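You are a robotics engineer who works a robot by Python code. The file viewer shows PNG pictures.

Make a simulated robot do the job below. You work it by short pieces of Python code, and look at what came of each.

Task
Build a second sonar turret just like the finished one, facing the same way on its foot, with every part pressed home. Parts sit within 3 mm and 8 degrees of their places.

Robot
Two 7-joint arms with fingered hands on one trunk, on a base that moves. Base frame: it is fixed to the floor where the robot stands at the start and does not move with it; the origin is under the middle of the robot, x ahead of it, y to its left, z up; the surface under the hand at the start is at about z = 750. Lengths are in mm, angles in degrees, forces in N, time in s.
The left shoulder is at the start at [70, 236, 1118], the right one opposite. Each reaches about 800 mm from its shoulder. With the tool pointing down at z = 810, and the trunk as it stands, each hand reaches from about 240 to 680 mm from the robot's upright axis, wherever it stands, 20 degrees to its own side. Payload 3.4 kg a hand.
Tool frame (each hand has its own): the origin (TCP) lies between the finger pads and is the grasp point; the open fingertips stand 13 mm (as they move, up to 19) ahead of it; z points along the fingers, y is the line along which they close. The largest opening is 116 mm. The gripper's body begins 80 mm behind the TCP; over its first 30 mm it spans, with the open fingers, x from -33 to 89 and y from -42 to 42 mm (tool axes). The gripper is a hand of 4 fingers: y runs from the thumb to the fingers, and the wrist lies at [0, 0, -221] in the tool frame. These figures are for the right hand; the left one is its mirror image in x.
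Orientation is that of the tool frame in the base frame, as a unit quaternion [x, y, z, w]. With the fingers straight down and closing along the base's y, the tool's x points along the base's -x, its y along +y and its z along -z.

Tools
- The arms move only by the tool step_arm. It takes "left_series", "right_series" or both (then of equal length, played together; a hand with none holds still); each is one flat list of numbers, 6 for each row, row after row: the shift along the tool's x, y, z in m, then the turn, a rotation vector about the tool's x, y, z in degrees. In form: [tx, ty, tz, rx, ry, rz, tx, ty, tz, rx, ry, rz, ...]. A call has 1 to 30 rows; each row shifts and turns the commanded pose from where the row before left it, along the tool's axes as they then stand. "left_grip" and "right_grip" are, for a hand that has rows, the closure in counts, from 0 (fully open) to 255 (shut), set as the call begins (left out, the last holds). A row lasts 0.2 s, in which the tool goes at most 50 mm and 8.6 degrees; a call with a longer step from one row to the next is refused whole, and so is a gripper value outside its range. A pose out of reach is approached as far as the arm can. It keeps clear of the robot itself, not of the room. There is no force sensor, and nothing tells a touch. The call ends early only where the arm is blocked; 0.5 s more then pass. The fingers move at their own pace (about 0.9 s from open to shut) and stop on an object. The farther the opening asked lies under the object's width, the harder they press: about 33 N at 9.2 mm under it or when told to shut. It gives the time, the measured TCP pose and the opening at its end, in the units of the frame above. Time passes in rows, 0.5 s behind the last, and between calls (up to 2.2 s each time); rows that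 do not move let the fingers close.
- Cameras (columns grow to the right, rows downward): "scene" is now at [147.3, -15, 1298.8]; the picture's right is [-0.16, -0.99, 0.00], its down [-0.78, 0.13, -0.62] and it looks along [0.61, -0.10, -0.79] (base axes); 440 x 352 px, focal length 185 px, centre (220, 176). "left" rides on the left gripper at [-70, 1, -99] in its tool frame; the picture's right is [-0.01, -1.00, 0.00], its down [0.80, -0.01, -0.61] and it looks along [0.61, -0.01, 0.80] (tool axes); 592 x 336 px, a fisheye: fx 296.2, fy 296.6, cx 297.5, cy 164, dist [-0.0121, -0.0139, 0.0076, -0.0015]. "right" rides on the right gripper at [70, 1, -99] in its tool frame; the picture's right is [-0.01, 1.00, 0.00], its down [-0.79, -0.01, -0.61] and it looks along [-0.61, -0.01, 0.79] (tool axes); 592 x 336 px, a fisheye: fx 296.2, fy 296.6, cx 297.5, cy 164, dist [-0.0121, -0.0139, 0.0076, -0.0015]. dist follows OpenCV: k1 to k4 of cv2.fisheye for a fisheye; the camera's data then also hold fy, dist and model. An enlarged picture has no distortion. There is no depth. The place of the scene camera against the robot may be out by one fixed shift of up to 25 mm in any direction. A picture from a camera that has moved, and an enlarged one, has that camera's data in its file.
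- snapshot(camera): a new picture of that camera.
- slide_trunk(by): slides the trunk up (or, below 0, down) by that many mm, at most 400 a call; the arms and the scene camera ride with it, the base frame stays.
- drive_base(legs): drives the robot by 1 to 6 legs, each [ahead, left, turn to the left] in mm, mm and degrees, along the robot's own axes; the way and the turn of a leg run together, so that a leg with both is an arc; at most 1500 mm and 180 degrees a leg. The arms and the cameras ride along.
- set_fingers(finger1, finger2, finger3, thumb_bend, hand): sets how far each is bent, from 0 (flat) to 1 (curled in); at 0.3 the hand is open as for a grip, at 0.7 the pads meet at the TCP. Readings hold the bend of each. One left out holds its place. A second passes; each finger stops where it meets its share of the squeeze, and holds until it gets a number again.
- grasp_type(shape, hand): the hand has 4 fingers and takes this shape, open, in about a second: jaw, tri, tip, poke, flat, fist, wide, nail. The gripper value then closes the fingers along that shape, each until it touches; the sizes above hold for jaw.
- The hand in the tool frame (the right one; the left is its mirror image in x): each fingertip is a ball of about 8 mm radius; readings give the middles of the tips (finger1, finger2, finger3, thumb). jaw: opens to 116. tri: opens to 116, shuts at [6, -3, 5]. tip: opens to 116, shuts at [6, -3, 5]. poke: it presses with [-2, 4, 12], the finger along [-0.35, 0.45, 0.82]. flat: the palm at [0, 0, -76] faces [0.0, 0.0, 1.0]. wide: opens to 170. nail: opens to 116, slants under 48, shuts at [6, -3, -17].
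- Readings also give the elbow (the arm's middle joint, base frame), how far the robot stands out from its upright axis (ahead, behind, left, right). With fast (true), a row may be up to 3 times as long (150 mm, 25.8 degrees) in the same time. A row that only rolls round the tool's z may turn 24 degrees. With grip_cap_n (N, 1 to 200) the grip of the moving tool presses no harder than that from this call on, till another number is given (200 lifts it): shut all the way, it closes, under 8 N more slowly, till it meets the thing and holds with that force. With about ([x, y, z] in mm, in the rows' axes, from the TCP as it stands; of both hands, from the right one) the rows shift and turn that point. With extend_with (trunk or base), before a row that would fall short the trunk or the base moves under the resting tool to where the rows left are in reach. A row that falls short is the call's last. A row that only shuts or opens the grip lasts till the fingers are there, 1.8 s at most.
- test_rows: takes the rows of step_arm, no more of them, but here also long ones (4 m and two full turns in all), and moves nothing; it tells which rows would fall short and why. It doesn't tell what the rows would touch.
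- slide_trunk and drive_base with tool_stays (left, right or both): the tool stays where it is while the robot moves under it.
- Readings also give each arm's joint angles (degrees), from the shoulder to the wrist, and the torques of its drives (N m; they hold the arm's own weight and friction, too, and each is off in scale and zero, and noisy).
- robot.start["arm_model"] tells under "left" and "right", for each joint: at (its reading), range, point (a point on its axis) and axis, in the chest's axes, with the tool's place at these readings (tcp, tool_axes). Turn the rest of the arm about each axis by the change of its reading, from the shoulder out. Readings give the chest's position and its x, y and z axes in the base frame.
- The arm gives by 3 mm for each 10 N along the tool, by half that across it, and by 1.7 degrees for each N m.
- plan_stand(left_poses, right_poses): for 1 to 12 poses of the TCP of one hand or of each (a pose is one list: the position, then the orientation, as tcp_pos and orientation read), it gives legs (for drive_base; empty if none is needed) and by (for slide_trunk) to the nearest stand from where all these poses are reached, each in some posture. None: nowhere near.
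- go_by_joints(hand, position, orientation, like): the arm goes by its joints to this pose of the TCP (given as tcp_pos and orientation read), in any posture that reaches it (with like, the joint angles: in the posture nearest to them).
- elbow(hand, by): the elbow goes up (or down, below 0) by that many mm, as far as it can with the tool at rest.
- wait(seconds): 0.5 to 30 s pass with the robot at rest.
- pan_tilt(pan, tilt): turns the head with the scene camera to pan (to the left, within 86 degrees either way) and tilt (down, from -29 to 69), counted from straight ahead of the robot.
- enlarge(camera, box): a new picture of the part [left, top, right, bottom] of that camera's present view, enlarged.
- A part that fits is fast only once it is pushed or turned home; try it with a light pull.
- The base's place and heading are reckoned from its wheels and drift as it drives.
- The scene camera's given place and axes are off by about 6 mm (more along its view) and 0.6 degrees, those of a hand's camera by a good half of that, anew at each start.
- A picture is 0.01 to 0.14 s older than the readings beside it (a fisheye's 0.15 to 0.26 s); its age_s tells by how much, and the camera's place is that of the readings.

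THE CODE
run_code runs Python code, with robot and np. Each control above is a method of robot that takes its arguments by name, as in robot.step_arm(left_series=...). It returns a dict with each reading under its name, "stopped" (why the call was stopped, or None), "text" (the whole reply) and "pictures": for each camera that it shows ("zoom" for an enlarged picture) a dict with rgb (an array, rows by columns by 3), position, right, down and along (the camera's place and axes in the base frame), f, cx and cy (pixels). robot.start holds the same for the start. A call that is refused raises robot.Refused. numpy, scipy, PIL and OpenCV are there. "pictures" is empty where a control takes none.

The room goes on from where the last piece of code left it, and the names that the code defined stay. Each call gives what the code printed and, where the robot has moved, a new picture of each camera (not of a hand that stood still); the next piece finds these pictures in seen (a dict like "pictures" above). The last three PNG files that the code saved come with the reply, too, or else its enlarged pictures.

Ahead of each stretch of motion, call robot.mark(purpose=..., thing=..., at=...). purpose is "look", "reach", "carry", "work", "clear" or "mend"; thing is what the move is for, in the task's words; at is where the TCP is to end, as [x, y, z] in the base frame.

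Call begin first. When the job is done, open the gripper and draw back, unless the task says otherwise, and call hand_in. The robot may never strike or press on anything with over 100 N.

Request:
begin()

```text
The code runs in /workdir/runs/start0.
time: 0.0
left_tcp_pos: [544.4, 226.8, 991.0]
left_orientation: [0.0, 1.0, 0.0, -0.001]
left_opening: 116.2
left_shape: jaw
left_bend: [0.3, 0.3, 0.3, 0.3]
left_fingertips: [[-18.7, 66.7, 5.7], [19.1, 65.8, 4.6], [18.5, -66.7, 5.0], [-19.3, -66.3, 4.5]]
left_joint angles: [82.1, 36.8, -60.1, 79.5, -101.7, 113.2, -51.4]
left_joint torques: [13.7, 0.88, 5.02, 1.69, 0.04, -0.05, -0.04]
left_elbow: [304.2, 381.4, 1101.9]
right_tcp_pos: [461.7, -168.9, 1074.7]
right_orientation: [0.0, 1.0, 0.0, -0.001]
right_opening: 116.0
right_shape: jaw
right_bend: [0.3, 0.3, 0.3, 0.3]
right_fingertips: [[18.8, 66.3, 4.6], [-19.6, 66.7, 5.6], [-19.3, -65.1, 5.3], [19.1, -65.7, 5.7]]
right_joint angles: [99.0, 39.4, -69.4, 95.1, -80.0, 115.2, 149.2]
right_joint torques: [12.13, -0.63, 6.0, -0.21, 0.03, -0.02, -0.01]
right_elbow: [295.4, -386.4, 1161.4]
trunk travel left (down, up): [-625.0, 315.0]
robot x, y, heading: [-2.5, -0.0, -0.1]
stands out: [640.0, 263.0, 456.0, 462.0]
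chest position: [4.4, 1.5, 1118.4]
chest axes: [[1.0, 0.0, -0.0032], [0.0, 1.0, -0.0001], [0.0032, 0.0001, 1.0]]
head pan, tilt: [-9.2, 51.8]
at 0 s; pictures: scene, right, left
```

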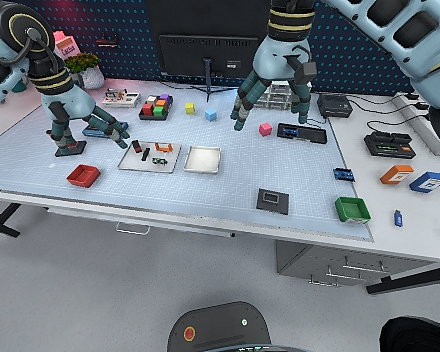

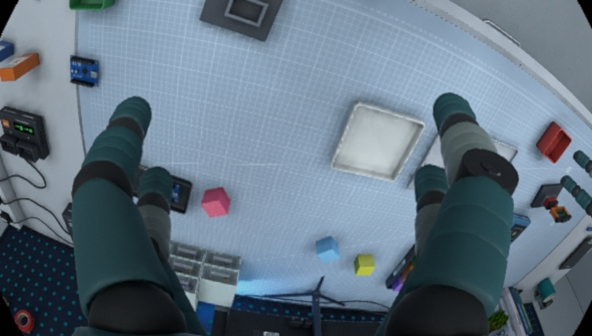

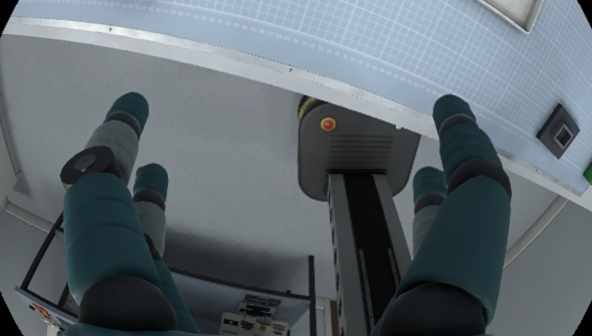

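```python
print(robot.start.keys())
print(robot.start['arm_model'])
for k,v in robot.start['pictures'].items():
    print(k,{a:b for a,b in v.items() if a!='rgb'})
r=robot.enlarge(camera='scene',box=[110,130,190,180])
print(r['text'])
print({a:b for a,b in r['pictures']['zoom'].items() if a!='rgb'}, r['pictures']['zoom']['rgb'].shape)
r=robot.enlarge(camera='scene',box=[30,110,110,170])
r=robot.enlarge(camera='scene',box=[240,175,310,225])
```

```text
dict_keys(['stopped', 'text', 'time', 'left_tcp_pos', 'left_orientation', 'left_opening', 'left_shape', 'left_bend', 'left_fingertips', 'left_joint angles', 'left_joint torques', 'left_elbow', 'right_tcp_pos', 'right_orientation', 'right_opening', 'right_shape', 'right_bend', 'right_fingertips', 'right_joint angles', 'right_joint torques', 'right_elbow', 'trunk travel left (down, up)', 'robot x, y, heading', 'stands out', 'chest position', 'chest axes', 'head pan, tilt', 'pictures', 'arm_model'])
{'left': {'at': [82.09, 36.77, -60.08, 79.53, -101.73, 113.2, -51.36], 'range': [[-66.0, 170.0], [-23.0, 147.0], [-147.0, 147.0], [2.0, 144.0], [-164.0, 164.0], [-115.0, 115.0], [-172.0, 172.0]], 'point': [[66.4, 169.1, 0.3], [66.4, 236.0, 0.3], [131.5, 285.1, -8.5], [300.1, 379.8, -17.0], [389.0, 344.6, 16.4], [536.7, 226.1, 98.5], [537.0, 226.1, 43.5]], 'axis': [[0.0, -1.0, -0.0001], [0.1345, -0.0001, 0.9909], [-0.7937, -0.5986, 0.1077], [0.1793, -0.3995, -0.899], [-0.7158, 0.5739, -0.3978], [0.6243, 0.7811, 0.0035], [-0.0054, -0.0001, 1.0]], 'slides': [False, False, False, False, False, False, False], 'tcp': [537.9, 226.2, -122.9], 'tool_axes': [[-1.0, -0.0001, -0.0054], [-0.0001, 1.0, 0.0001], [0.0054, 0.0001, -1.0]]}, 'right': {'at': [98.99, 39.35, -69.44, 95.09, -79.98, 115.23, 149.24], 'range': [[-66.0, 170.0], [-23.0, 147.0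], [-147.0, 147.0], [2.0, 144.0], [-164.0, 164.0], [-115.0, 115.0], [-172.0, 172.0]], 'point': [[66.4, -169.3, 0.3], [66.4, -236.2, 0.3], [129.0, -288.2, 10.4], [290.4, -388.9, 46.6], [358.2, -329.6, 92.9], [453.2, -169.2, 181.4], [453.5, -169.2, 126.4]], 'axis': [[0.0, -1.0, -0.0001], [0.1594, 0.0001, -0.9872], [0.7634, -0.6341, 0.1232], [-0.3691, -0.2717, 0.8888], [0.4604, 0.7773, 0.4288], [-0.8593, 0.5115, -0.0048], [0.0055, 0.0, -1.0]], 'slides': [False, False, False, False, False, False, False], 'tcp': [454.5, -169.2, -40.0], 'tool_axes': [[-1.0, 0.0001, -0.0055], [0.0001, 1.0, 0.0], [0.0055, 0.0, -1.0]]}}
scene {'position': array([ 147.3,  -15. , 1298.8]), 'right': array([-1.599e-01, -9.871e-01,  6.000e-04]), 'down': array([-0.778 ,  0.1257, -0.6156]), 'along': array([ 0.6076, -0.0989, -0.7881]), 'f': 185.4, 'cx': 220.0, 'cy': 176.0, 'age_s': 0.023}
right {'position': array([ 391.4, -168.6, 1174.9]), 'right': array([9.2e-03, 1.0e+00, 6.0e-04]), 'down': array([ 0.7965, -0.0077,  0.6045]), 'along': array([ 0.6045, -0.0052, -0.7967]), 'f': 296.2, 'cx': 297.5, 'cy': 164.0, 'fy': 296.6, 'dist': array([-0.0121, -0.0139,  0.0076, -0.0015]), 'model': 'fisheye', 'age_s': 0.238}
left {'position': array([ 614.8,  229. , 1092. ]), 'right': array([ 0.0081, -1.    ,  0.    ]), 'down': array([-0.7941, -0.0063,  0.6077]), 'along': array([-0.6076, -0.005 , -0.7942]), 'f': 296.2, 'cx': 297.5, 'cy': 164.0, 'fy': 296.6, 'dist': array([-0.0121, -0.0139,  0.0076, -0.0015]), 'model': 'fisheye', 'age_s': 0.22}
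5.50 times; it has an f, cx and cy of its own
{'position': array([ 147.3,  -15. , 1298.8]), 'right': array([-1.599e-01, -9.871e-01,  6.000e-04]), 'down': array([-0.778 ,  0.1257, -0.6156]), 'along': array([ 0.6076, -0.0989, -0.7881]), 'f': 1019.6, 'cx': 605.0, 'cy': 291.5, 'age_s': 0.023} (352, 440, 3)
at 0 s; pictures: 002_zoom.png, 003_zoom.png, 004_zoom.png
```

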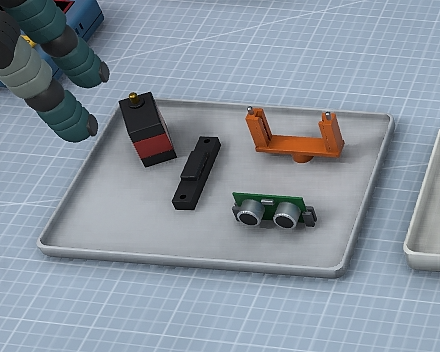

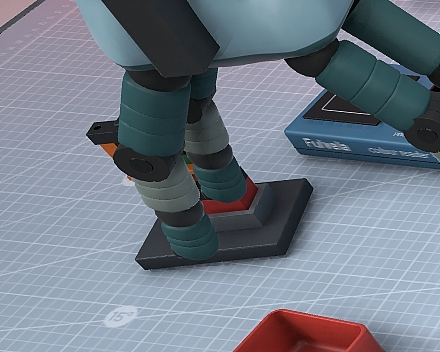

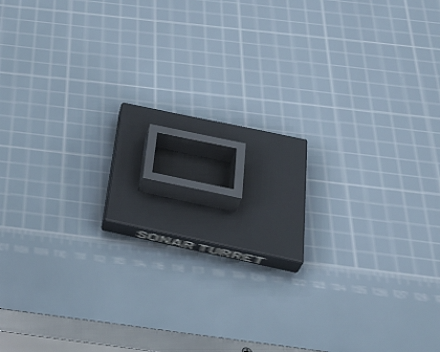

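```python
r=robot.enlarge(camera='right',box=[515,170,592,240])
print({a:b for a,b in r['pictures']['zoom'].items() if a!='rgb'}, r['pictures']['zoom']['rgb'].shape)
r=robot.enlarge(camera='right',box=[190,0,300,60])
r=robot.enlarge(camera='left',box=[515,90,592,170])
```

```text
{'position': array([ 391.4, -168.6, 1174.9]), 'right': array([9.2e-03, 1.0e+00, 6.0e-04]), 'down': array([ 0.7965, -0.0077,  0.6045]), 'along': array([ 0.6045, -0.0052, -0.7967]), 'f': 766.4, 'cx': -702.1, 'cy': 119.5, 'age_s': 0.238} (592, 592, 3)
at 0 s; pictures: 005_zoom.png, 006_zoom.png, 007_zoom.png
```

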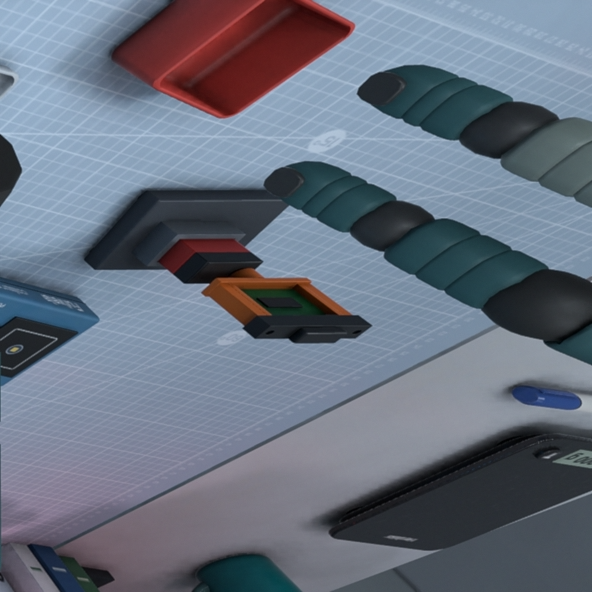

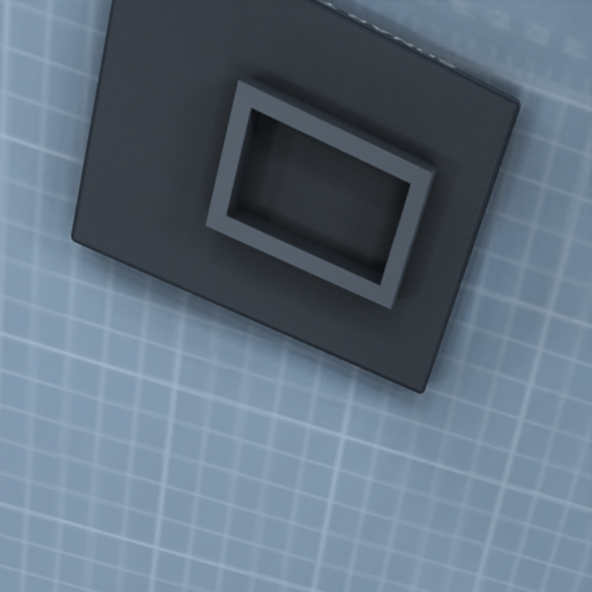

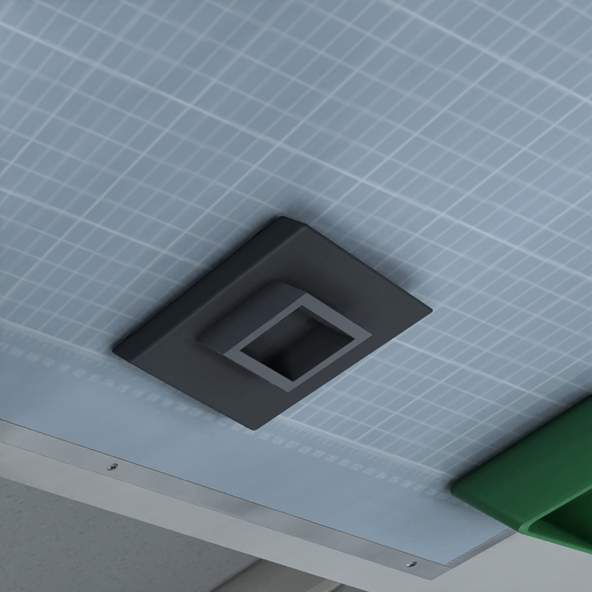

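```python
import cv2, os, pickle
from scipy.spatial.transform import Rotation as Rot
from PIL import Image
np.set_printoptions(precision=2,suppress=True,linewidth=160)
def ray(c,u,v):
    if c.get('model')=='fisheye':
        K=np.array([[c['f'],0,c['cx']],[0,c['fy'],c['cy']],[0,0,1.]])
        p=cv2.fisheye.undistortPoints(np.array([[[u,v]]],float),K,np.array(c['dist'],float))[0,0]
        x,y=p
    else:
        x=(u-c['cx'])/c['f'];y=(v-c['cy'])/c['f']
    d=np.array(c['right'])*x+np.array(c['down'])*y+np.array(c['along'])
    return np.array(c['position'],float),d/np.linalg.norm(d)
def onz(c,u,v,z):
    o,d=ray(c,u,v);return o+d*(z-o[2])/d[2]
def proj(c,P):
    P=np.atleast_2d(np.array(P,float))-c['position']
    q=np.stack([P@c['right'],P@c['down'],P@c['along']],1)
    if c.get('model')=='fisheye':
        r=np.hypot(q[:,0],q[:,1]);th=np.arctan2(r,q[:,2]);k=c['dist']
        td=th*(1+k[0]*th**2+k[1]*th**4+k[2]*th**6+k[3]*th**8)
        return np.stack([c['cx']+c['f']*td*q[:,0]/r,c['cy']+c['fy']*td*q[:,1]/r],1)
    return np.stack([c['cx']+c['f']*q[:,0]/q[:,2],c['cy']+c['f']*q[:,1]/q[:,2]],1)
def tri(obs):
    A=np.zeros((3,3));b=np.zeros(3);rs=[ray(*o) for o in obs]
    for o,d in rs:
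        M=np.eye(3)-np.outer(d,d);A+=M;b+=M@o
    P=np.linalg.solve(A,b)
    return P,[float(np.linalg.norm(np.cross(P-o,d))) for o,d in rs]
Z={}
def zoom(cam,box,name=None):
    r=robot.enlarge(camera=cam,box=[int(b) for b in box]);c=r['pictures']['zoom']
    if name: Z[name]=c
    return c
def save(c,name,s=2,rot=False):
    im=Image.fromarray(c['rgb'] if isinstance(c,dict) else c)
    im=im.resize((int(im.width*s),int(im.height*s)),Image.LANCZOS)
    if rot: im=im.rotate(180)
    im.save(name)
print(os.getcwd(),os.listdir('.'))
a=zoom('scene',[110,130,190,180],'s_tray')
b=zoom('scene',[240,175,310,225],'s_foot')
c=zoom('right',[190,0,300,60],'r_foot')
d=zoom('left',[515,90,592,170],'l_foot')
e=zoom('right',[515,170,592,240],'r_fin')
f=zoom('scene',[30,110,110,170],'s_fin')
for n,(u,v) in dict(servo=(160,160),bar=(197,178),fork=(300,158),sonar=(272,220)).items(): print(n,onz(a,u,v,755))
print('foot corners',[onz(b,u,v,760) for u,v in [(121,102),(307,139),(303,263),(102,222)]])
print('sock',tri([(b,149,124),(c,392,308),(d,307,292)]),tri([(b,245,143),(c,206,224),(d,372,336)]),tri([(b,241,197),(c,238,80),(d,288,391)]),tri([(b,143,178),(c,435,172),(d,223,353)]))
print('fin',[onz(f,u,v,760) for u,v in [(135,261),(283,252),(312,179)]])
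a=zoom('scene',[125,135,175,175],'s_tray2');save(a,'a.png',2)
```

```text
/workdir/runs/start0 ['now.json', '.link', '.new', '.mark', '.shown', 'printed.txt', 'pics']
servo [743.84 227.15 755.  ]
bar [720.09 198.12 755.  ]
fork [729.23 123.26 755.  ]
sonar [668.66 141.67 755.  ]
foot corners [array([ 486.99, -209.81,  760.  ]), array([ 447.29, -302.92,  760.  ]), array([ 377.27, -272.38,  760.  ]), array([ 416.02, -178.42,  760.  ])]
sock (array([ 463.83, -218.34,  777.47]), [4.740899816254917, 1.3230514702127933, 3.5439166896531895]) (array([ 443.21, -264.13,  778.98]), [4.667981833370848, 1.6509103675759795, 3.1623744592969305]) (array([ 412.54, -250.9 ,  778.27]), [4.4387456080506364, 1.6297383888373942, 2.971355597774929]) (array([ 432.37, -204.86,  777.15]), [4.414666177284438, 1.1506279178338024, 3.426324243268339])
fin [array([772.95, 559.51, 760.  ]), array([765.47, 455.13, 760.  ]), array([847.19, 456.25, 760.  ])]
at 0 s; pictures: a.png
```

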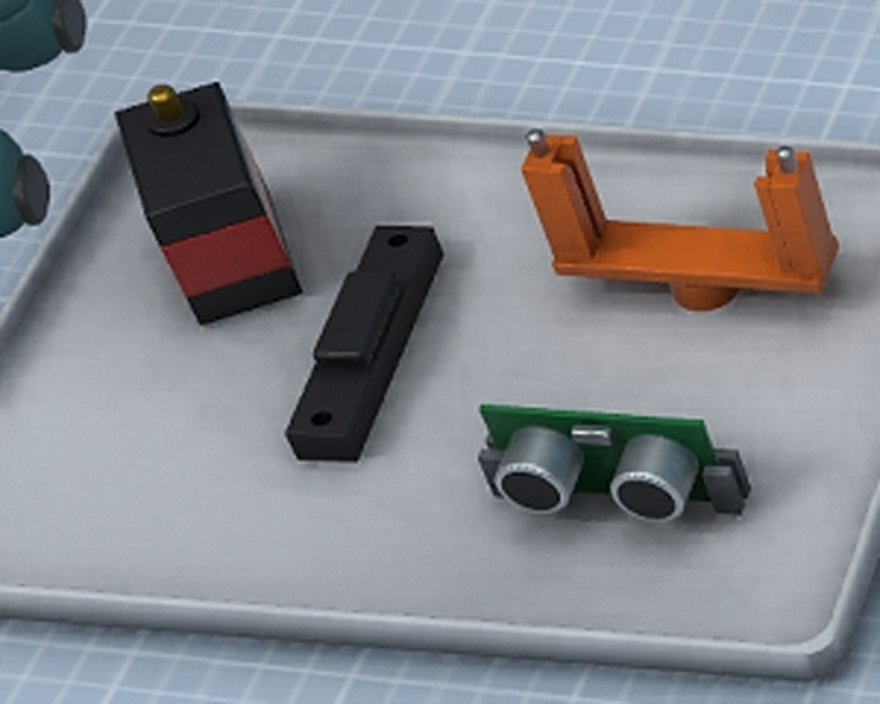

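```python
S=robot.start['pictures']['scene']
for u,v in [(0,198),(100,214),(220,229),(330,245),(439,262)]: print('edge',onz(S,u,v,750))
print('base front',onz(S,215,303,300),onz(S,215,303,200))
a=Z['s_tray2']
def A(u,v,z): return onz(a,u/2,v/2,z)
print('servo bottom',A(202,323,752),A(301,292,752))
for z in (785,790,795): print(z,'servo top',A(117,112,z),A(218,83,z),A(247,184,z),A(147,215,z),A(172,118,z))
print('bar bot',A(297,460,752),A(357,461,752),A(443,252,752))
for z in (760,763): print('bar top',A(287,433,z),A(350,434,z),A(434,227,z),A(376,226,z),'holes',A(321,418,z),A(397,241,z))
print('fork plate',A(553,263,765),A(824,283,765),A(838,238,765),'hub',A(703,309,752))
for z in (790,795,800): print('pins',A(534,135,z),A(785,153,z))
for z in (770,775): print('sonar',A(480,406,z),A(701,420,z))
print('tray',[onz(Z['s_tray'],u,v,758) for u,v in [(38,243),(342,271),(394,115),(125,97)]])
r=zoom('scene',[60,60,240,200]);save(r,'a.png',2)
r=zoom('scene',[200,80,400,260]);save(r,'b.png',2)
```

```text
edge [596.23 677.37 750.  ]
edge [478.28 324.46 750.  ]
edge [366.57 -50.84 750.  ]
edge [ 267.75 -359.21  750.  ]
edge [ 176.88 -632.16  750.  ]
base front [212.5   -3.59 300.  ] [219.03  -2.44 200.  ]
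servo bottom [741.28 238.4  752.  ] [748.17 216.42 752.  ]
785 servo top [779.99 250.6  785.  ] [786.7  228.41 785.  ] [749.89 218.01 785.  ] [742.94 239.36 785.  ] [775.79 237.65 785.  ]
790 servo top [773.83 248.01 790.  ] [780.48 226.04 790.  ] [744.03 215.74 790.  ] [737.14 236.88 790.  ] [769.68 235.2  790.  ]
795 servo top [767.68 245.43 795.  ] [774.26 223.67 795.  ] [738.16 213.47 795.  ] [731.35 234.41 795.  ] [763.56 232.74 795.  ]
bar bot [692.9  212.18 752.  ] [690.42 198.72 752.  ] [756.69 184.15 752.  ]
bar top [693.73 211.86 760.  ] [691.16 197.85 760.  ] [756.81 183.93 760.  ] [759.36 197.56 760.  ] holes [697.26 204.74 760.  ] [753.32 192.24 760.  ]
bar top [690.69 210.6  763.  ] [688.13 196.66 763.  ] [753.42 182.82 763.  ] [755.95 196.37 763.  ] holes [694.2  203.51 763.  ] [749.95 191.08 763.  ]
fork plate [734.36 153.85 765.  ] [717.61  91.51 765.  ] [732.25  88.23 765.  ] hub [727.24 122.29 752.  ]
pins [750.43 152.29 790.  ] [735.06  95.25 790.  ]
pins [744.5  150.65 795.  ] [729.29  94.16 795.  ]
pins [738.57 149.   800.  ] [723.51  93.08 800.  ]
sonar [685.18 166.1  770.  ] [673.02 117.5  770.  ]
sonar [680.09 164.38 775.  ] [668.05 116.25 775.  ]
tray [array([669.85, 301.33, 758.  ]), array([610.46,  91.78, 758.  ]), array([762.44,  51.34, 758.  ]), array([817.34, 260.52, 758.  ])]
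at 0 s; pictures: a.png, b.png
```

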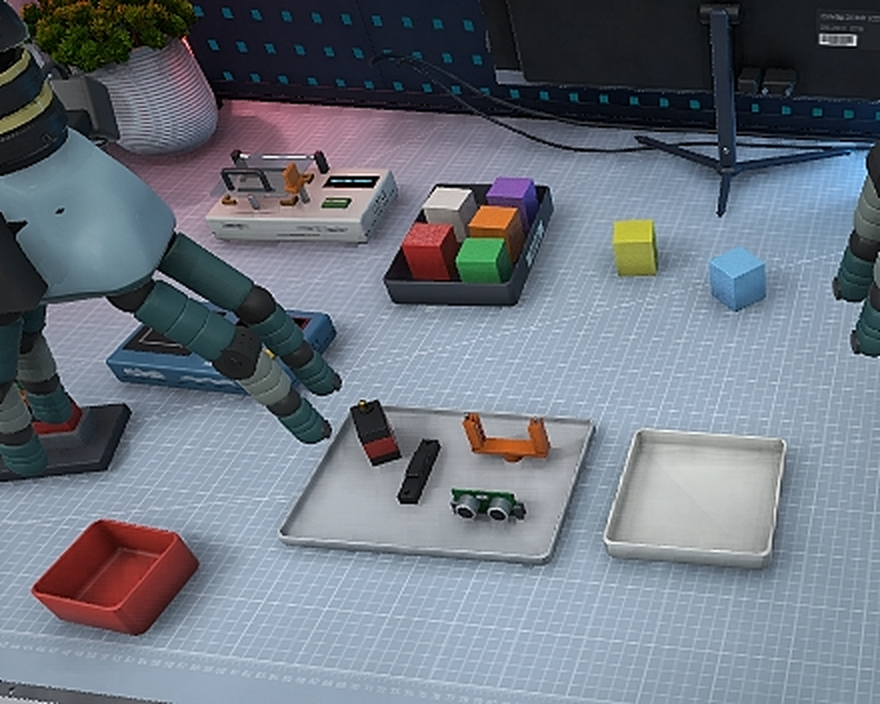

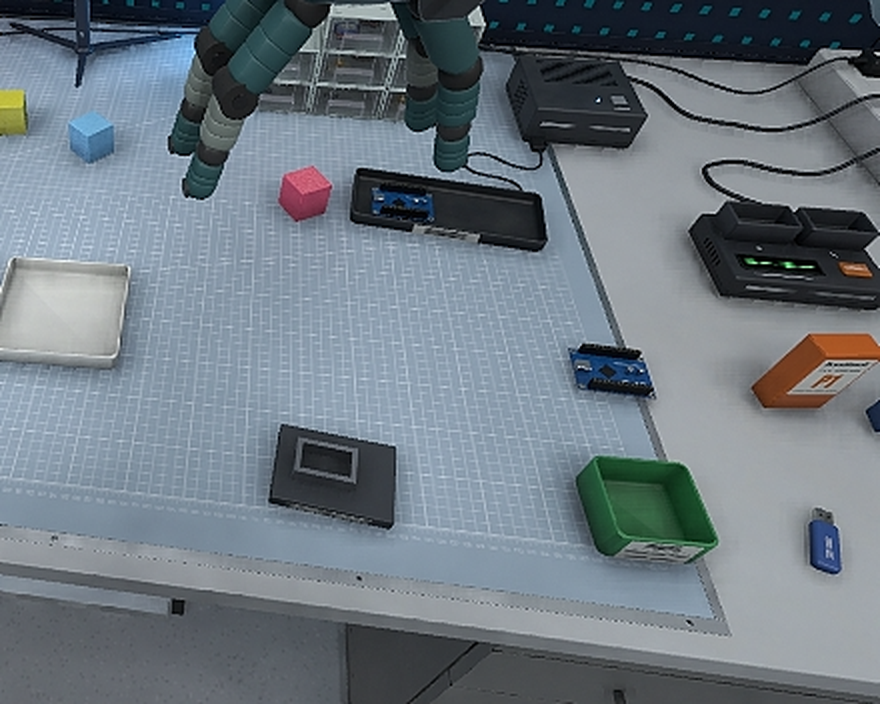

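```python
from scipy.optimize import least_squares
U=np.array([np.cos(np.radians(-17.7)),np.sin(np.radians(-17.7))]);V=np.array([-U[1],U[0]])
def tf(p): return np.array([p[0]*U[0]+p[1]*U[1],p[0]*V[0]+p[1]*V[1]])
print('cab',tf(onz(S,278,275,0)),tf(onz(S,335,287,0)), 'leg',tf(onz(S,367,290,0)))
AM=robot.start['arm_model']
def fk(h,q):
    m=AM[h];R=np.eye(3);t=np.zeros(3);el=None
    for i in range(7):
        ax=np.array(m['axis'][i]);p=np.array(m['point'][i])
        if i==3: el=R@p+t
        Ri=Rot.from_rotvec(ax/np.linalg.norm(ax)*np.radians(q[i]-m['at'][i])).as_matrix()
        t=R@(p-Ri@p)+t;R=R@Ri
    return R@np.array(m['tcp'])+t,R@np.array(m['tool_axes']).T,el
def Rdown(phi,h='left'):
    # phi: heading from TCP to hand camera
    c,s=np.cos(np.radians(phi)),np.sin(np.radians(phi))
    x=np.array([c,s,0.])*(-1 if h=='left' else 1);z=np.array([0,0,-1.]);return np.stack([x,np.cross(z,x),z],1)
def ik(h,P,R,base,cz,q0=None):
    Rb=Rot.from_euler('z',base[2],degrees=True).as_matrix()
    p=Rb.T@(np.array(P,float)-[base[0],base[1],cz])-[6,0,0];Rr=Rb.T@R
    rg=np.array(AM[h]['range']);mid=rg.mean(1);half=(rg[:,1]-rg[:,0])/2
    def f(q):
        a,B,e=fk(h,q);return np.r_[a-p,200*Rot.from_matrix(B@Rr.T).as_rotvec(),2*((q-mid)/half)**3]
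    best=None
    for j7 in (-120,0,120):
        q=np.array(AM[h]['at'] if q0 is None else q0,float);q[6]=j7;q=np.clip(q,rg[:,0]+1,rg[:,1]-1)
        s=least_squares(f,q,bounds=(rg[:,0],rg[:,1]),max_nfev=60)
        if best is None or s.cost<best.cost: best=s
    return best.x,np.linalg.norm(best.fun[:6]),Rb@fk(h,best.x)[2]+[base[0],base[1],cz]
poses={'servo16':([757,227,790],16),'servo196':([757,227,790],196),'fork75':([731,122,768],75),'fork-105':([731,122,768],-105),'bar':([724,198,765],-13),
 'pl67':([435,-238,800],67),'pl-113':([435,-238,800],-113),'plhi67':([435,-238,880],67)}
for (u,v,hd) in [(130,60,-17.7),(130,0,-17.7),(130,60,-30),(110,30,-17.7)]:
    b=np.r_[u*U+v*V,hd];print('stand',u,v,b)
    for n,(P,ph) in poses.items():
        q,e,el=ik('left',P,Rdown(ph),b,1118);print('  ',n,q.round(0),round(e,1),el.round(0))
```

```text
cab [ 422.83 -296.63] [ 407.67 -635.43] leg [ 419.81 -822.02]
stand 130 60 [142.09  17.64 -17.7 ]
   servo16 [ 76.  59. -89.  78. -95.  78. -37.] 0.0 [ 497.  383. 1079.]
   servo196 [ 71.  59. -82.  78. -98.  80. 142.] 0.0 [ 494.  383. 1068.]
   fork75 [ 76.  48. -93.  81. -97.  76.  37.] 0.0 [ 522.  337. 1068.]
   fork-105 [  77.   48.  -95.   81.  -96.   75. -143.] 0.0 [ 523.  337. 1071.]
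   bar [ 71.  60. -88.  86. -98.  75. -58.] 0.0 [ 492.  387. 1068.]
   pl67 [ 80. -13. -99.  75. -97.  81.  85.] 0.0 [ 492.   58. 1071.]
   pl-113 [ 81. -13. -99.  75. -97.  81. -95.] 0.0 [ 493.   58. 1072.]
   plhi67 [ 95. -13. -98.  79. -83.  82.  85.] 0.0 [ 497.   59. 1139.]
stand 130 0 [123.85 -39.52 -17.7 ]
   servo16 [ 75.  61. -87.  69. -93.  77. -48.] 0.0 [ 473.  333. 1079.]
   servo196 [ 74.  61. -87.  69. -93.  78. 132.] 0.0 [ 473.  333. 1078.]
   fork75 [ 74.  53. -90.  78. -97.  76.  28.] 0.0 [ 491.  303. 1068.]
   fork-105 [  76.   53.  -93.   78.  -95.   75. -152.] 0.0 [ 492.  303. 1072.]
   bar [ 70.  63. -86.  80. -97.  75. -68.] 0.0 [ 462.  343. 1069.]
   pl67 [  84.   -1. -102.   91.  -96.   78.   88.] 0.0 [ 507.   51. 1086.]
   pl-113 [  85.   -1. -102.   91.  -96.   78.  -92.] 0.0 [ 507.   51. 1087.]
   plhi67 [  99.   -1. -101.   94.  -82.   79.   87.] 0.0 [ 507.   54. 1156.]
stand 130 60 [142.09  17.64 -30.  ]
   servo16 [ 57.  82. -71.  90. -95.  76. -36.] 0.0 [ 504.  389. 1089.]
   servo196 [ 55.  81. -70.  90. -95.  76. 144.] 0.0 [ 503.  389. 1088.]
   fork75 [  65.   70.  -83.   95. -100.   75.   40.] 0.0 [ 536.  349. 1072.]
   fork-105 [  67.   70.  -85.   95.  -99.   74. -140.] 0.0 [ 537.  349. 1075.]
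   bar [ 50.  82. -70.  98. -98.  72. -56.] 0.0 [ 501.  391. 1084.]
   pl67 [  85.    3. -102.   90.  -95.   78.   95.] 0.0 [ 546.   39. 1089.]
   pl-113 [  85.    3. -102.   90.  -95.   77.  -84.] 0.0 [ 546.   39. 1089.]
   plhi67 [  99.    3. -101.   93.  -81.   79.   95.] 0.0 [ 547.   41. 1156.]
stand 110 30 [113.91  -4.86 -17.7 ]
   servo16 [ 77.  56. -89.  66. -93.  78. -45.] 0.0 [ 478.  346. 1078.]
   servo196 [ 76.  56. -89.  66. -93.  78. 135.] 0.0 [ 478.  347. 1077.]
   fork75 [ 76.  47. -92.  73. -96.  76.  29.] 0.0 [ 496.  309. 1067.]
   fork-105 [  77.   47.  -94.   73.  -95.   75. -150.] 0.0 [ 497.  309. 1070.]
   bar [ 72.  58. -88.  77. -96.  75. -65.] 0.0 [ 469.  356. 1067.]
   pl67 [  82.   -7. -100.   79.  -96.   80.   82.] 0.0 [ 482.   59. 1078.]
   pl-113 [  82.   -8. -100.   79.  -96.   80.  -97.] 0.0 [ 482.   59. 1079.]
   plhi67 [ 96.  -7. -99.  82. -82.  81.  83.] 0.0 [ 485.   61. 1145.]
at 0 s; pictures: none, as the robot has not moved
```

```python
robot.mark(purpose='look',thing='finished sonar turret',at=[544,227,991])
r=robot.pan_tilt(pan=38,tilt=38);print(r['text'])
c=r['pictures'].get('scene') or robot.snapshot(camera='scene')['pictures']['scene']
print({a:b for a,b in c.items() if a!='rgb'})
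u,v=proj(c,[805,505,795])[0];print(u,v)
z=zoom('scene',[u-25,v-20,u+25,v+20],'s_fin2');save(z,'a.png',2.5)
```

```text
time: 1.6
left_tcp_pos: [544.7, 227.1, 991.3]
left_orientation: [0.0, 1.0, 0.0, -0.001]
left_opening: 116.2
left_shape: jaw
left_bend: [0.3, 0.3, 0.3, 0.3]
left_fingertips: [[-18.7, 66.7, 5.7], [19.1, 65.8, 4.6], [18.5, -66.7, 5.0], [-19.3, -66.3, 4.5]]
left_joint angles: [82.2, 36.7, -60.1, 79.3, -101.7, 113.3, -51.5]
left_joint torques: [13.35, 0.81, 5.01, 1.54, 0.01, -0.09, -0.03]
left_elbow: [303.1, 380.8, 1100.6]
right_tcp_pos: [461.3, -168.9, 1074.6]
right_orientation: [0.0, 1.0, 0.0, -0.001]
right_opening: 116.0
right_shape: jaw
right_bend: [0.3, 0.3, 0.3, 0.3]
right_fingertips: [[18.8, 66.3, 4.6], [-19.6, 66.7, 5.6], [-19.3, -65.1, 5.3], [19.1, -65.7, 5.7]]
right_joint angles: [99.0, 39.4, -69.4, 95.1, -79.9, 115.3, 149.3]
right_joint torques: [11.91, -0.85, 6.06, -0.11, 0.05, -0.03, -0.01]
right_elbow: [295.4, -386.4, 1161.4]
trunk travel left (down, up): [-625.0, 315.0]
robot x, y, heading: [-2.5, -0.0, -0.1]
stands out: [640.0, 263.0, 456.0, 462.0]
chest position: [4.4, 1.5, 1118.4]
chest axes: [[1.0, 0.0, -0.0033], [0.0, 1.0, -0.0001], [0.0033, 0.0001, 1.0]]
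head pan, tilt: [37.9, 38.1]
{'position': array([ 141.5,   68.1, 1323.5]), 'right': array([ 0.61, -0.79, -0.  ]), 'down': array([-0.49, -0.38, -0.79]), 'along': array([ 0.62,  0.48, -0.62]), 'f': 185.4, 'cx': 220.0, 'cy': 176.0, 'age_s': 0.035}
232.51286359137603 161.4339555660621
at 2 s; pictures: scene, a.png
```

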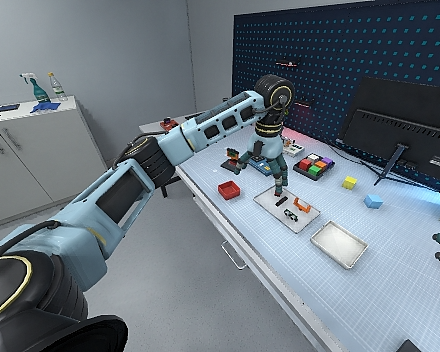

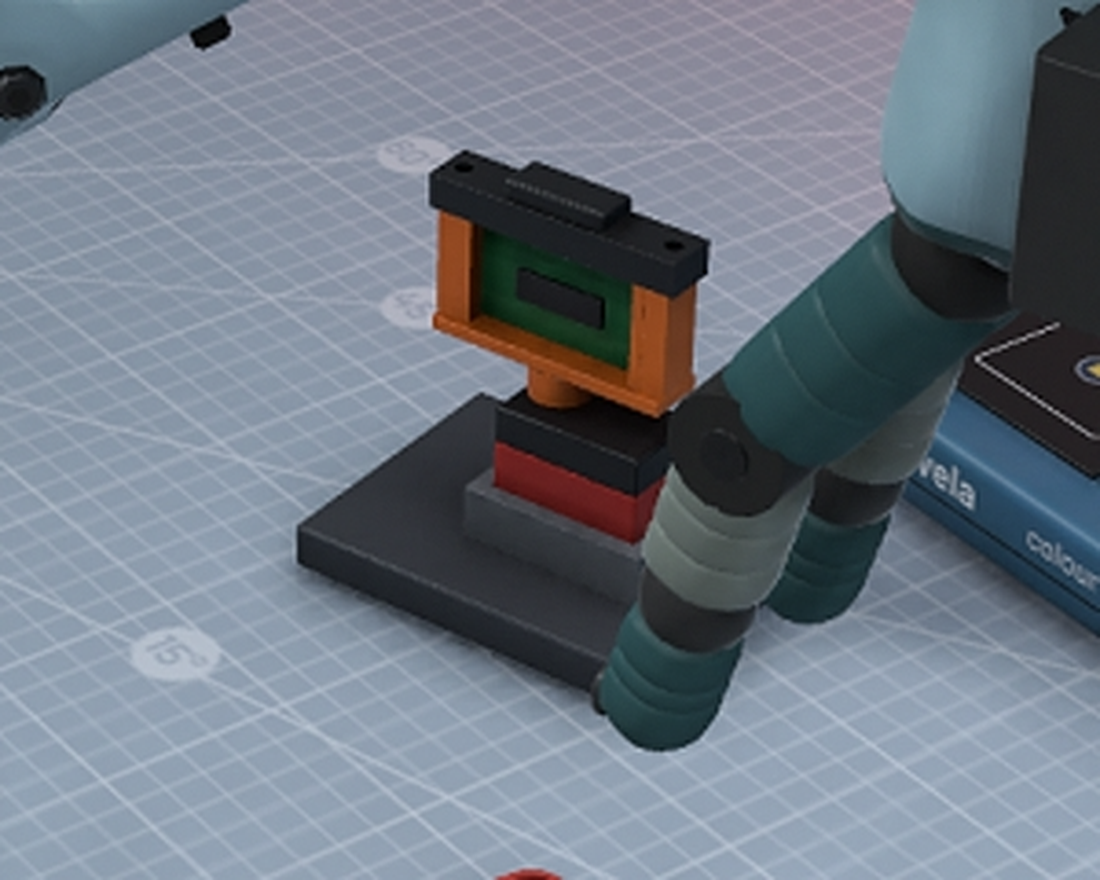

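```python
c=seen['scene']
u,v=proj(c,[720,170,770])[0];print(u,v)
z=zoom('scene',[u-25,v-20,u+25,v+20],'s_tray3');save(z,'a.png',2.5)
u,v=proj(seen['right'] if 'right' in seen else robot.start['pictures']['right'],[805,505,795])[0];print(u,v)
z=zoom('right',[528,180,578,228],'r_fin2');save(z,'b.png',2)
F=Z['s_fin2']
def B(u,v,z): return onz(F,u/2.5,v/2.5,z)
def hd(a,b): d=np.array(b)-np.array(a);return round(float(np.degrees(np.arctan2(d[1],d[0]))),1),round(float(np.linalg.norm(d)),1)
print('foot',B(297,561,750),B(297,528,760),B(482,394,760),hd(B(297,528,760),B(605,657,760)),hd(B(297,528,760),B(482,394,760)))
for z in (835,840,845,850): print(z,'bar',B(463,167,z),B(674,245,z),hd(B(463,167,z),B(674,245,z)),hd(B(429,175,z),B(672,266,z)))
print('servo',hd(B(496,441,790),B(636,495,790)))
```

```text
288.2826414784371 204.07938066927917
555.798503826046 200.4266615340462
foot [782.23 565.27 750.  ] [781.96 565.06 760.  ] [857.48 564.39 760.  ] (-88.4, 88.4) (-0.5, 75.5)
835 bar [839.92 559.9  835.  ] [840.69 500.14 835.  ] (-89.3, 59.8) (-89.4, 68.7)
840 bar [832.77 554.86 840.  ] [833.53 495.72 840.  ] (-89.3, 59.1) (-89.4, 68.0)
845 bar [825.62 549.83 845.  ] [826.38 491.3  845.  ] (-89.3, 58.5) (-89.4, 67.3)
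850 bar [818.47 544.79 850.  ] [819.22 486.87 850.  ] (-89.3, 57.9) (-89.4, 66.6)
servo (-87.8, 38.7)
at 2 s; pictures: a.png, b.png
```

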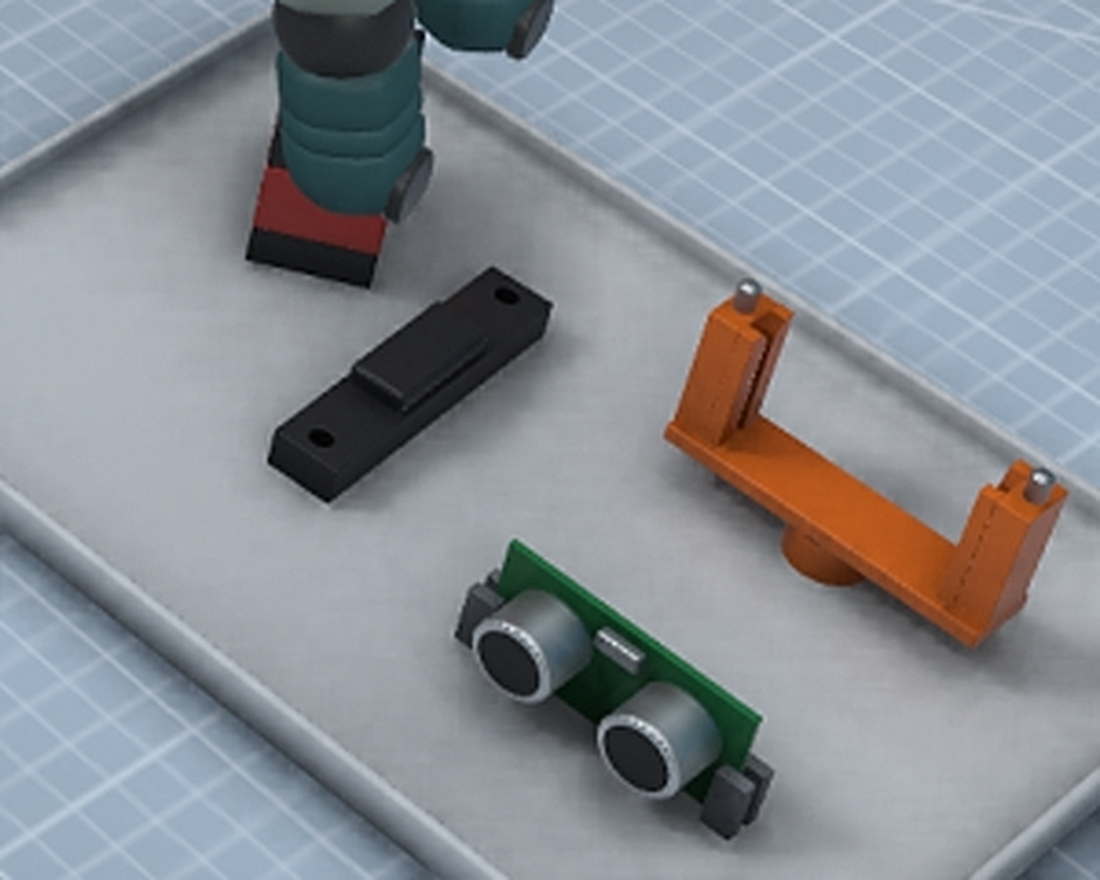

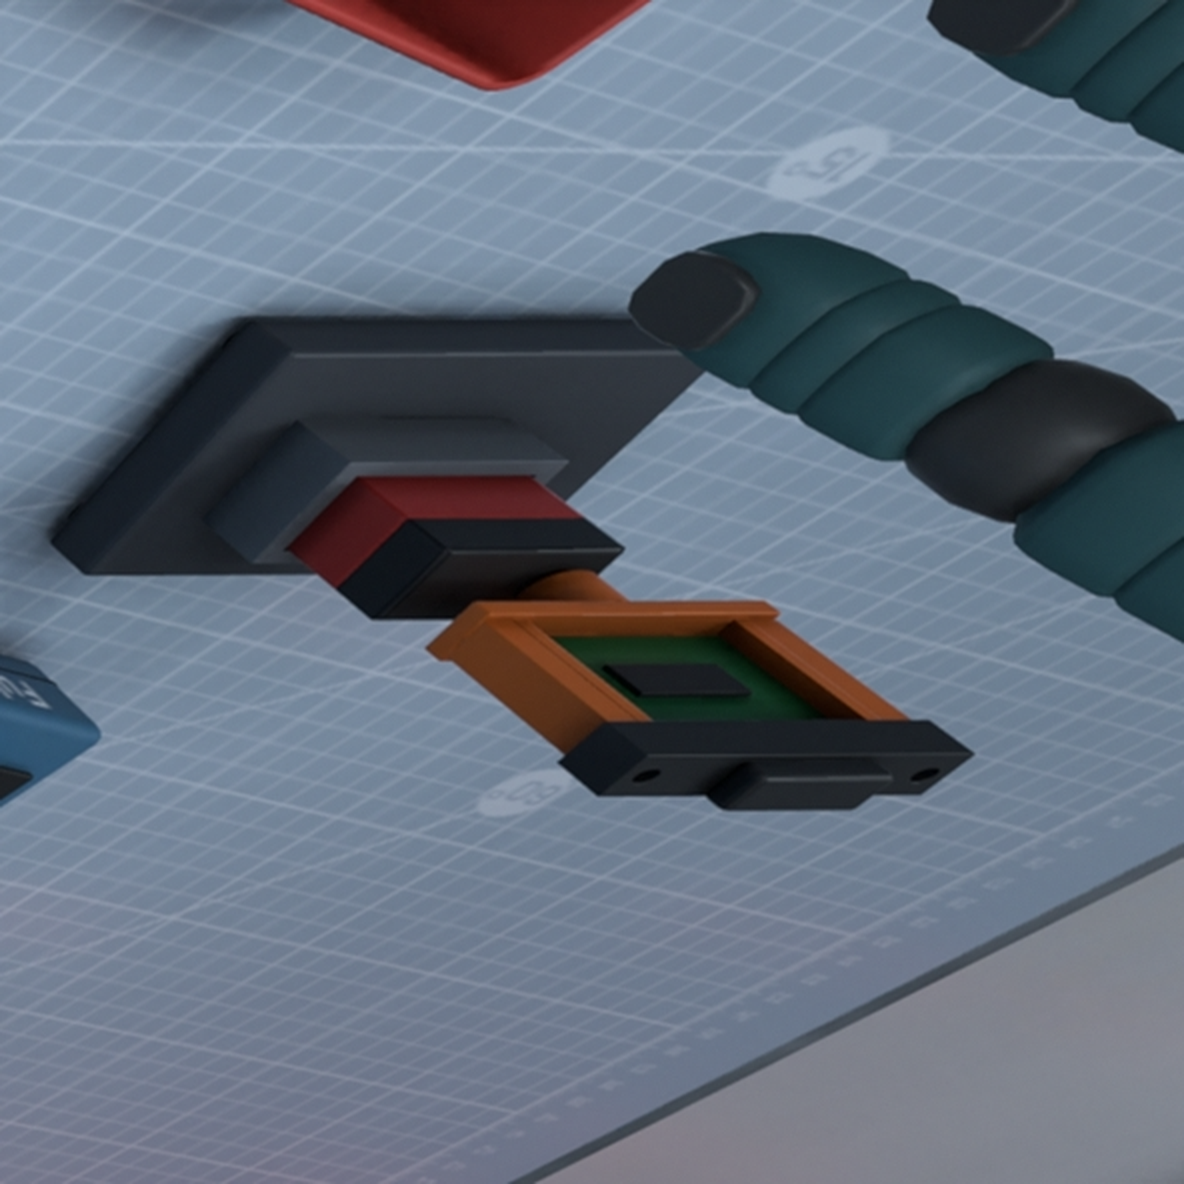

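```python
robot.mark(purpose='reach',thing='servo',at=[760,227,870])
r=robot.drive_base(legs=[[128,-15,-17.7]]);print(r['text'])
r=robot.pan_tilt(pan=12,tilt=58)
last=r
print(r['text'])
```

```text
time: 3.7
left_tcp_pos: [712.6, 10.1, 992.6]
left_orientation: [0.16, 0.987, 0.001, -0.001]
left_opening: 116.2
left_shape: jaw
left_bend: [0.3, 0.3, 0.3, 0.3]
left_fingertips: [[-18.7, 66.7, 5.7], [19.1, 65.8, 4.6], [18.5, -66.7, 5.0], [-19.3, -66.3, 4.5]]
left_joint angles: [82.1, 36.7, -60.1, 79.4, -101.7, 113.2, -51.4]
left_joint torques: [13.12, 0.65, 5.13, 1.54, -0.04, -0.14, -0.08]
left_elbow: [531.4, 232.3, 1098.4]
right_tcp_pos: [510.2, -339.4, 1075.7]
right_orientation: [0.16, 0.987, 0.0, -0.001]
right_opening: 116.0
right_shape: jaw
right_bend: [0.3, 0.3, 0.3, 0.3]
right_fingertips: [[18.8, 66.3, 4.6], [-19.6, 66.7, 5.6], [-19.3, -65.1, 5.3], [19.1, -65.7, 5.7]]
right_joint angles: [99.0, 39.3, -69.4, 95.0, -79.9, 115.3, 149.2]
right_joint torques: [11.93, -0.95, 5.97, -0.21, -0.05, -0.02, -0.06]
right_elbow: [283.5, -497.6, 1163.6]
trunk travel left (down, up): [-625.0, 315.0]
robot x, y, heading: [124.9, -32.7, -18.3]
stands out: [640.0, 263.0, 456.0, 462.0]
chest position: [127.4, -36.2, 1118.2]
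chest axes: [[0.9495, -0.3138, -0.0028], [0.3138, 0.9495, -0.0003], [0.0027, -0.0006, 1.0]]
head pan, tilt: [37.9, 38.0]
time: 5.0
left_tcp_pos: [713.1, 9.9, 992.2]
left_orientation: [0.16, 0.987, 0.001, -0.001]
left_opening: 116.2
left_shape: jaw
left_bend: [0.3, 0.3, 0.3, 0.3]
left_fingertips: [[-18.7, 66.7, 5.7], [19.1, 65.8, 4.6], [18.5, -66.7, 5.0], [-19.3, -66.3, 4.5]]
left_joint angles: [82.1, 36.7, -60.1, 79.4, -101.7, 113.2, -51.4]
left_joint torques: [13.38, 1.32, 5.57, 1.32, -0.02, -0.02, -0.02]
left_elbow: [531.4, 232.3, 1098.4]
right_tcp_pos: [510.5, -338.6, 1075.0]
right_orientation: [0.16, 0.987, 0.0, -0.001]
right_opening: 116.0
right_shape: jaw
right_bend: [0.3, 0.3, 0.3, 0.3]
right_fingertips: [[18.8, 66.3, 4.6], [-19.6, 66.7, 5.6], [-19.3, -65.1, 5.3], [19.1, -65.7, 5.7]]
right_joint angles: [99.0, 39.3, -69.4, 95.0, -80.0, 115.3, 149.2]
right_joint torques: [11.92, -0.76, 6.22, -0.07, 0.05, -0.02, -0.02]
right_elbow: [283.5, -497.6, 1163.6]
trunk travel left (down, up): [-625.0, 315.0]
robot x, y, heading: [124.9, -32.7, -18.3]
stands out: [640.0, 263.0, 456.0, 462.0]
chest position: [127.8, -36.5, 1118.2]
chest axes: [[0.9495, -0.3138, -0.0032], [0.3138, 0.9495, -0.0001], [0.0031, -0.0009, 1.0]]
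head pan, tilt: [12.0, 58.0]
at 5 s; pictures: scene, right, left
```

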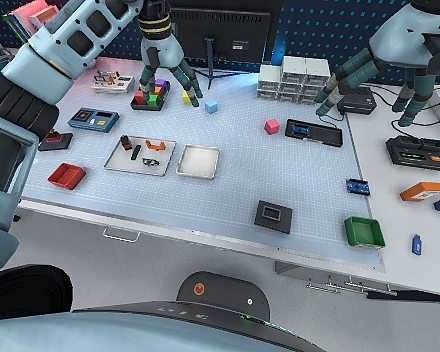

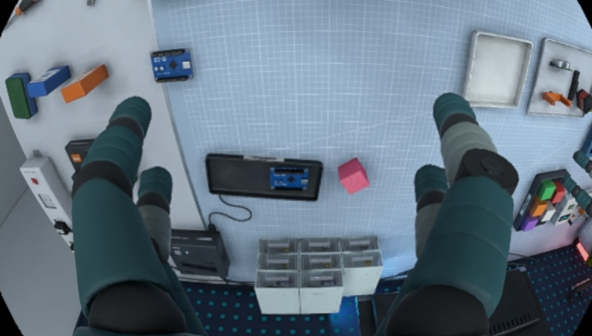

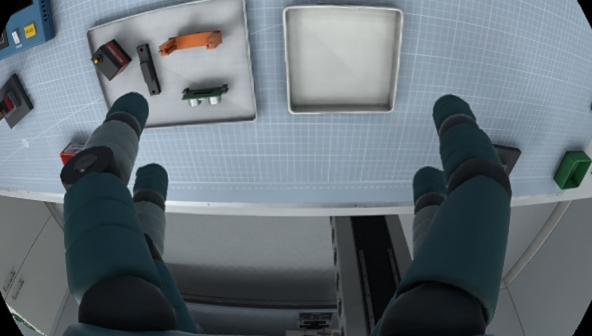

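```python
L0=seen['left'];R0=seen['right'];S1=seen['scene']
print({a:b for a,b in L0.items() if a!='rgb'})
z=zoom('left',[85,30,170,105],'l0_servo');save(z,'a.png',2)
z=zoom('left',[152,22,238,112],'l0_fork');save(z,'b.png',2)
z=zoom('left',[0,65,60,135],'l0_fin');save(z,'c.png',1.5)
```

```text
{'position': array([ 779.3,  -10.8, 1092. ]), 'right': array([-0.31, -0.95, -0.  ]), 'down': array([-0.76,  0.24,  0.61]), 'along': array([-0.58,  0.19, -0.79]), 'f': 296.2, 'cx': 297.5, 'cy': 164.0, 'fy': 296.6, 'dist': array([-0.01, -0.01,  0.01, -0.  ]), 'model': 'fisheye', 'age_s': 0.24}
at 5 s; pictures: a.png, b.png, c.png
```

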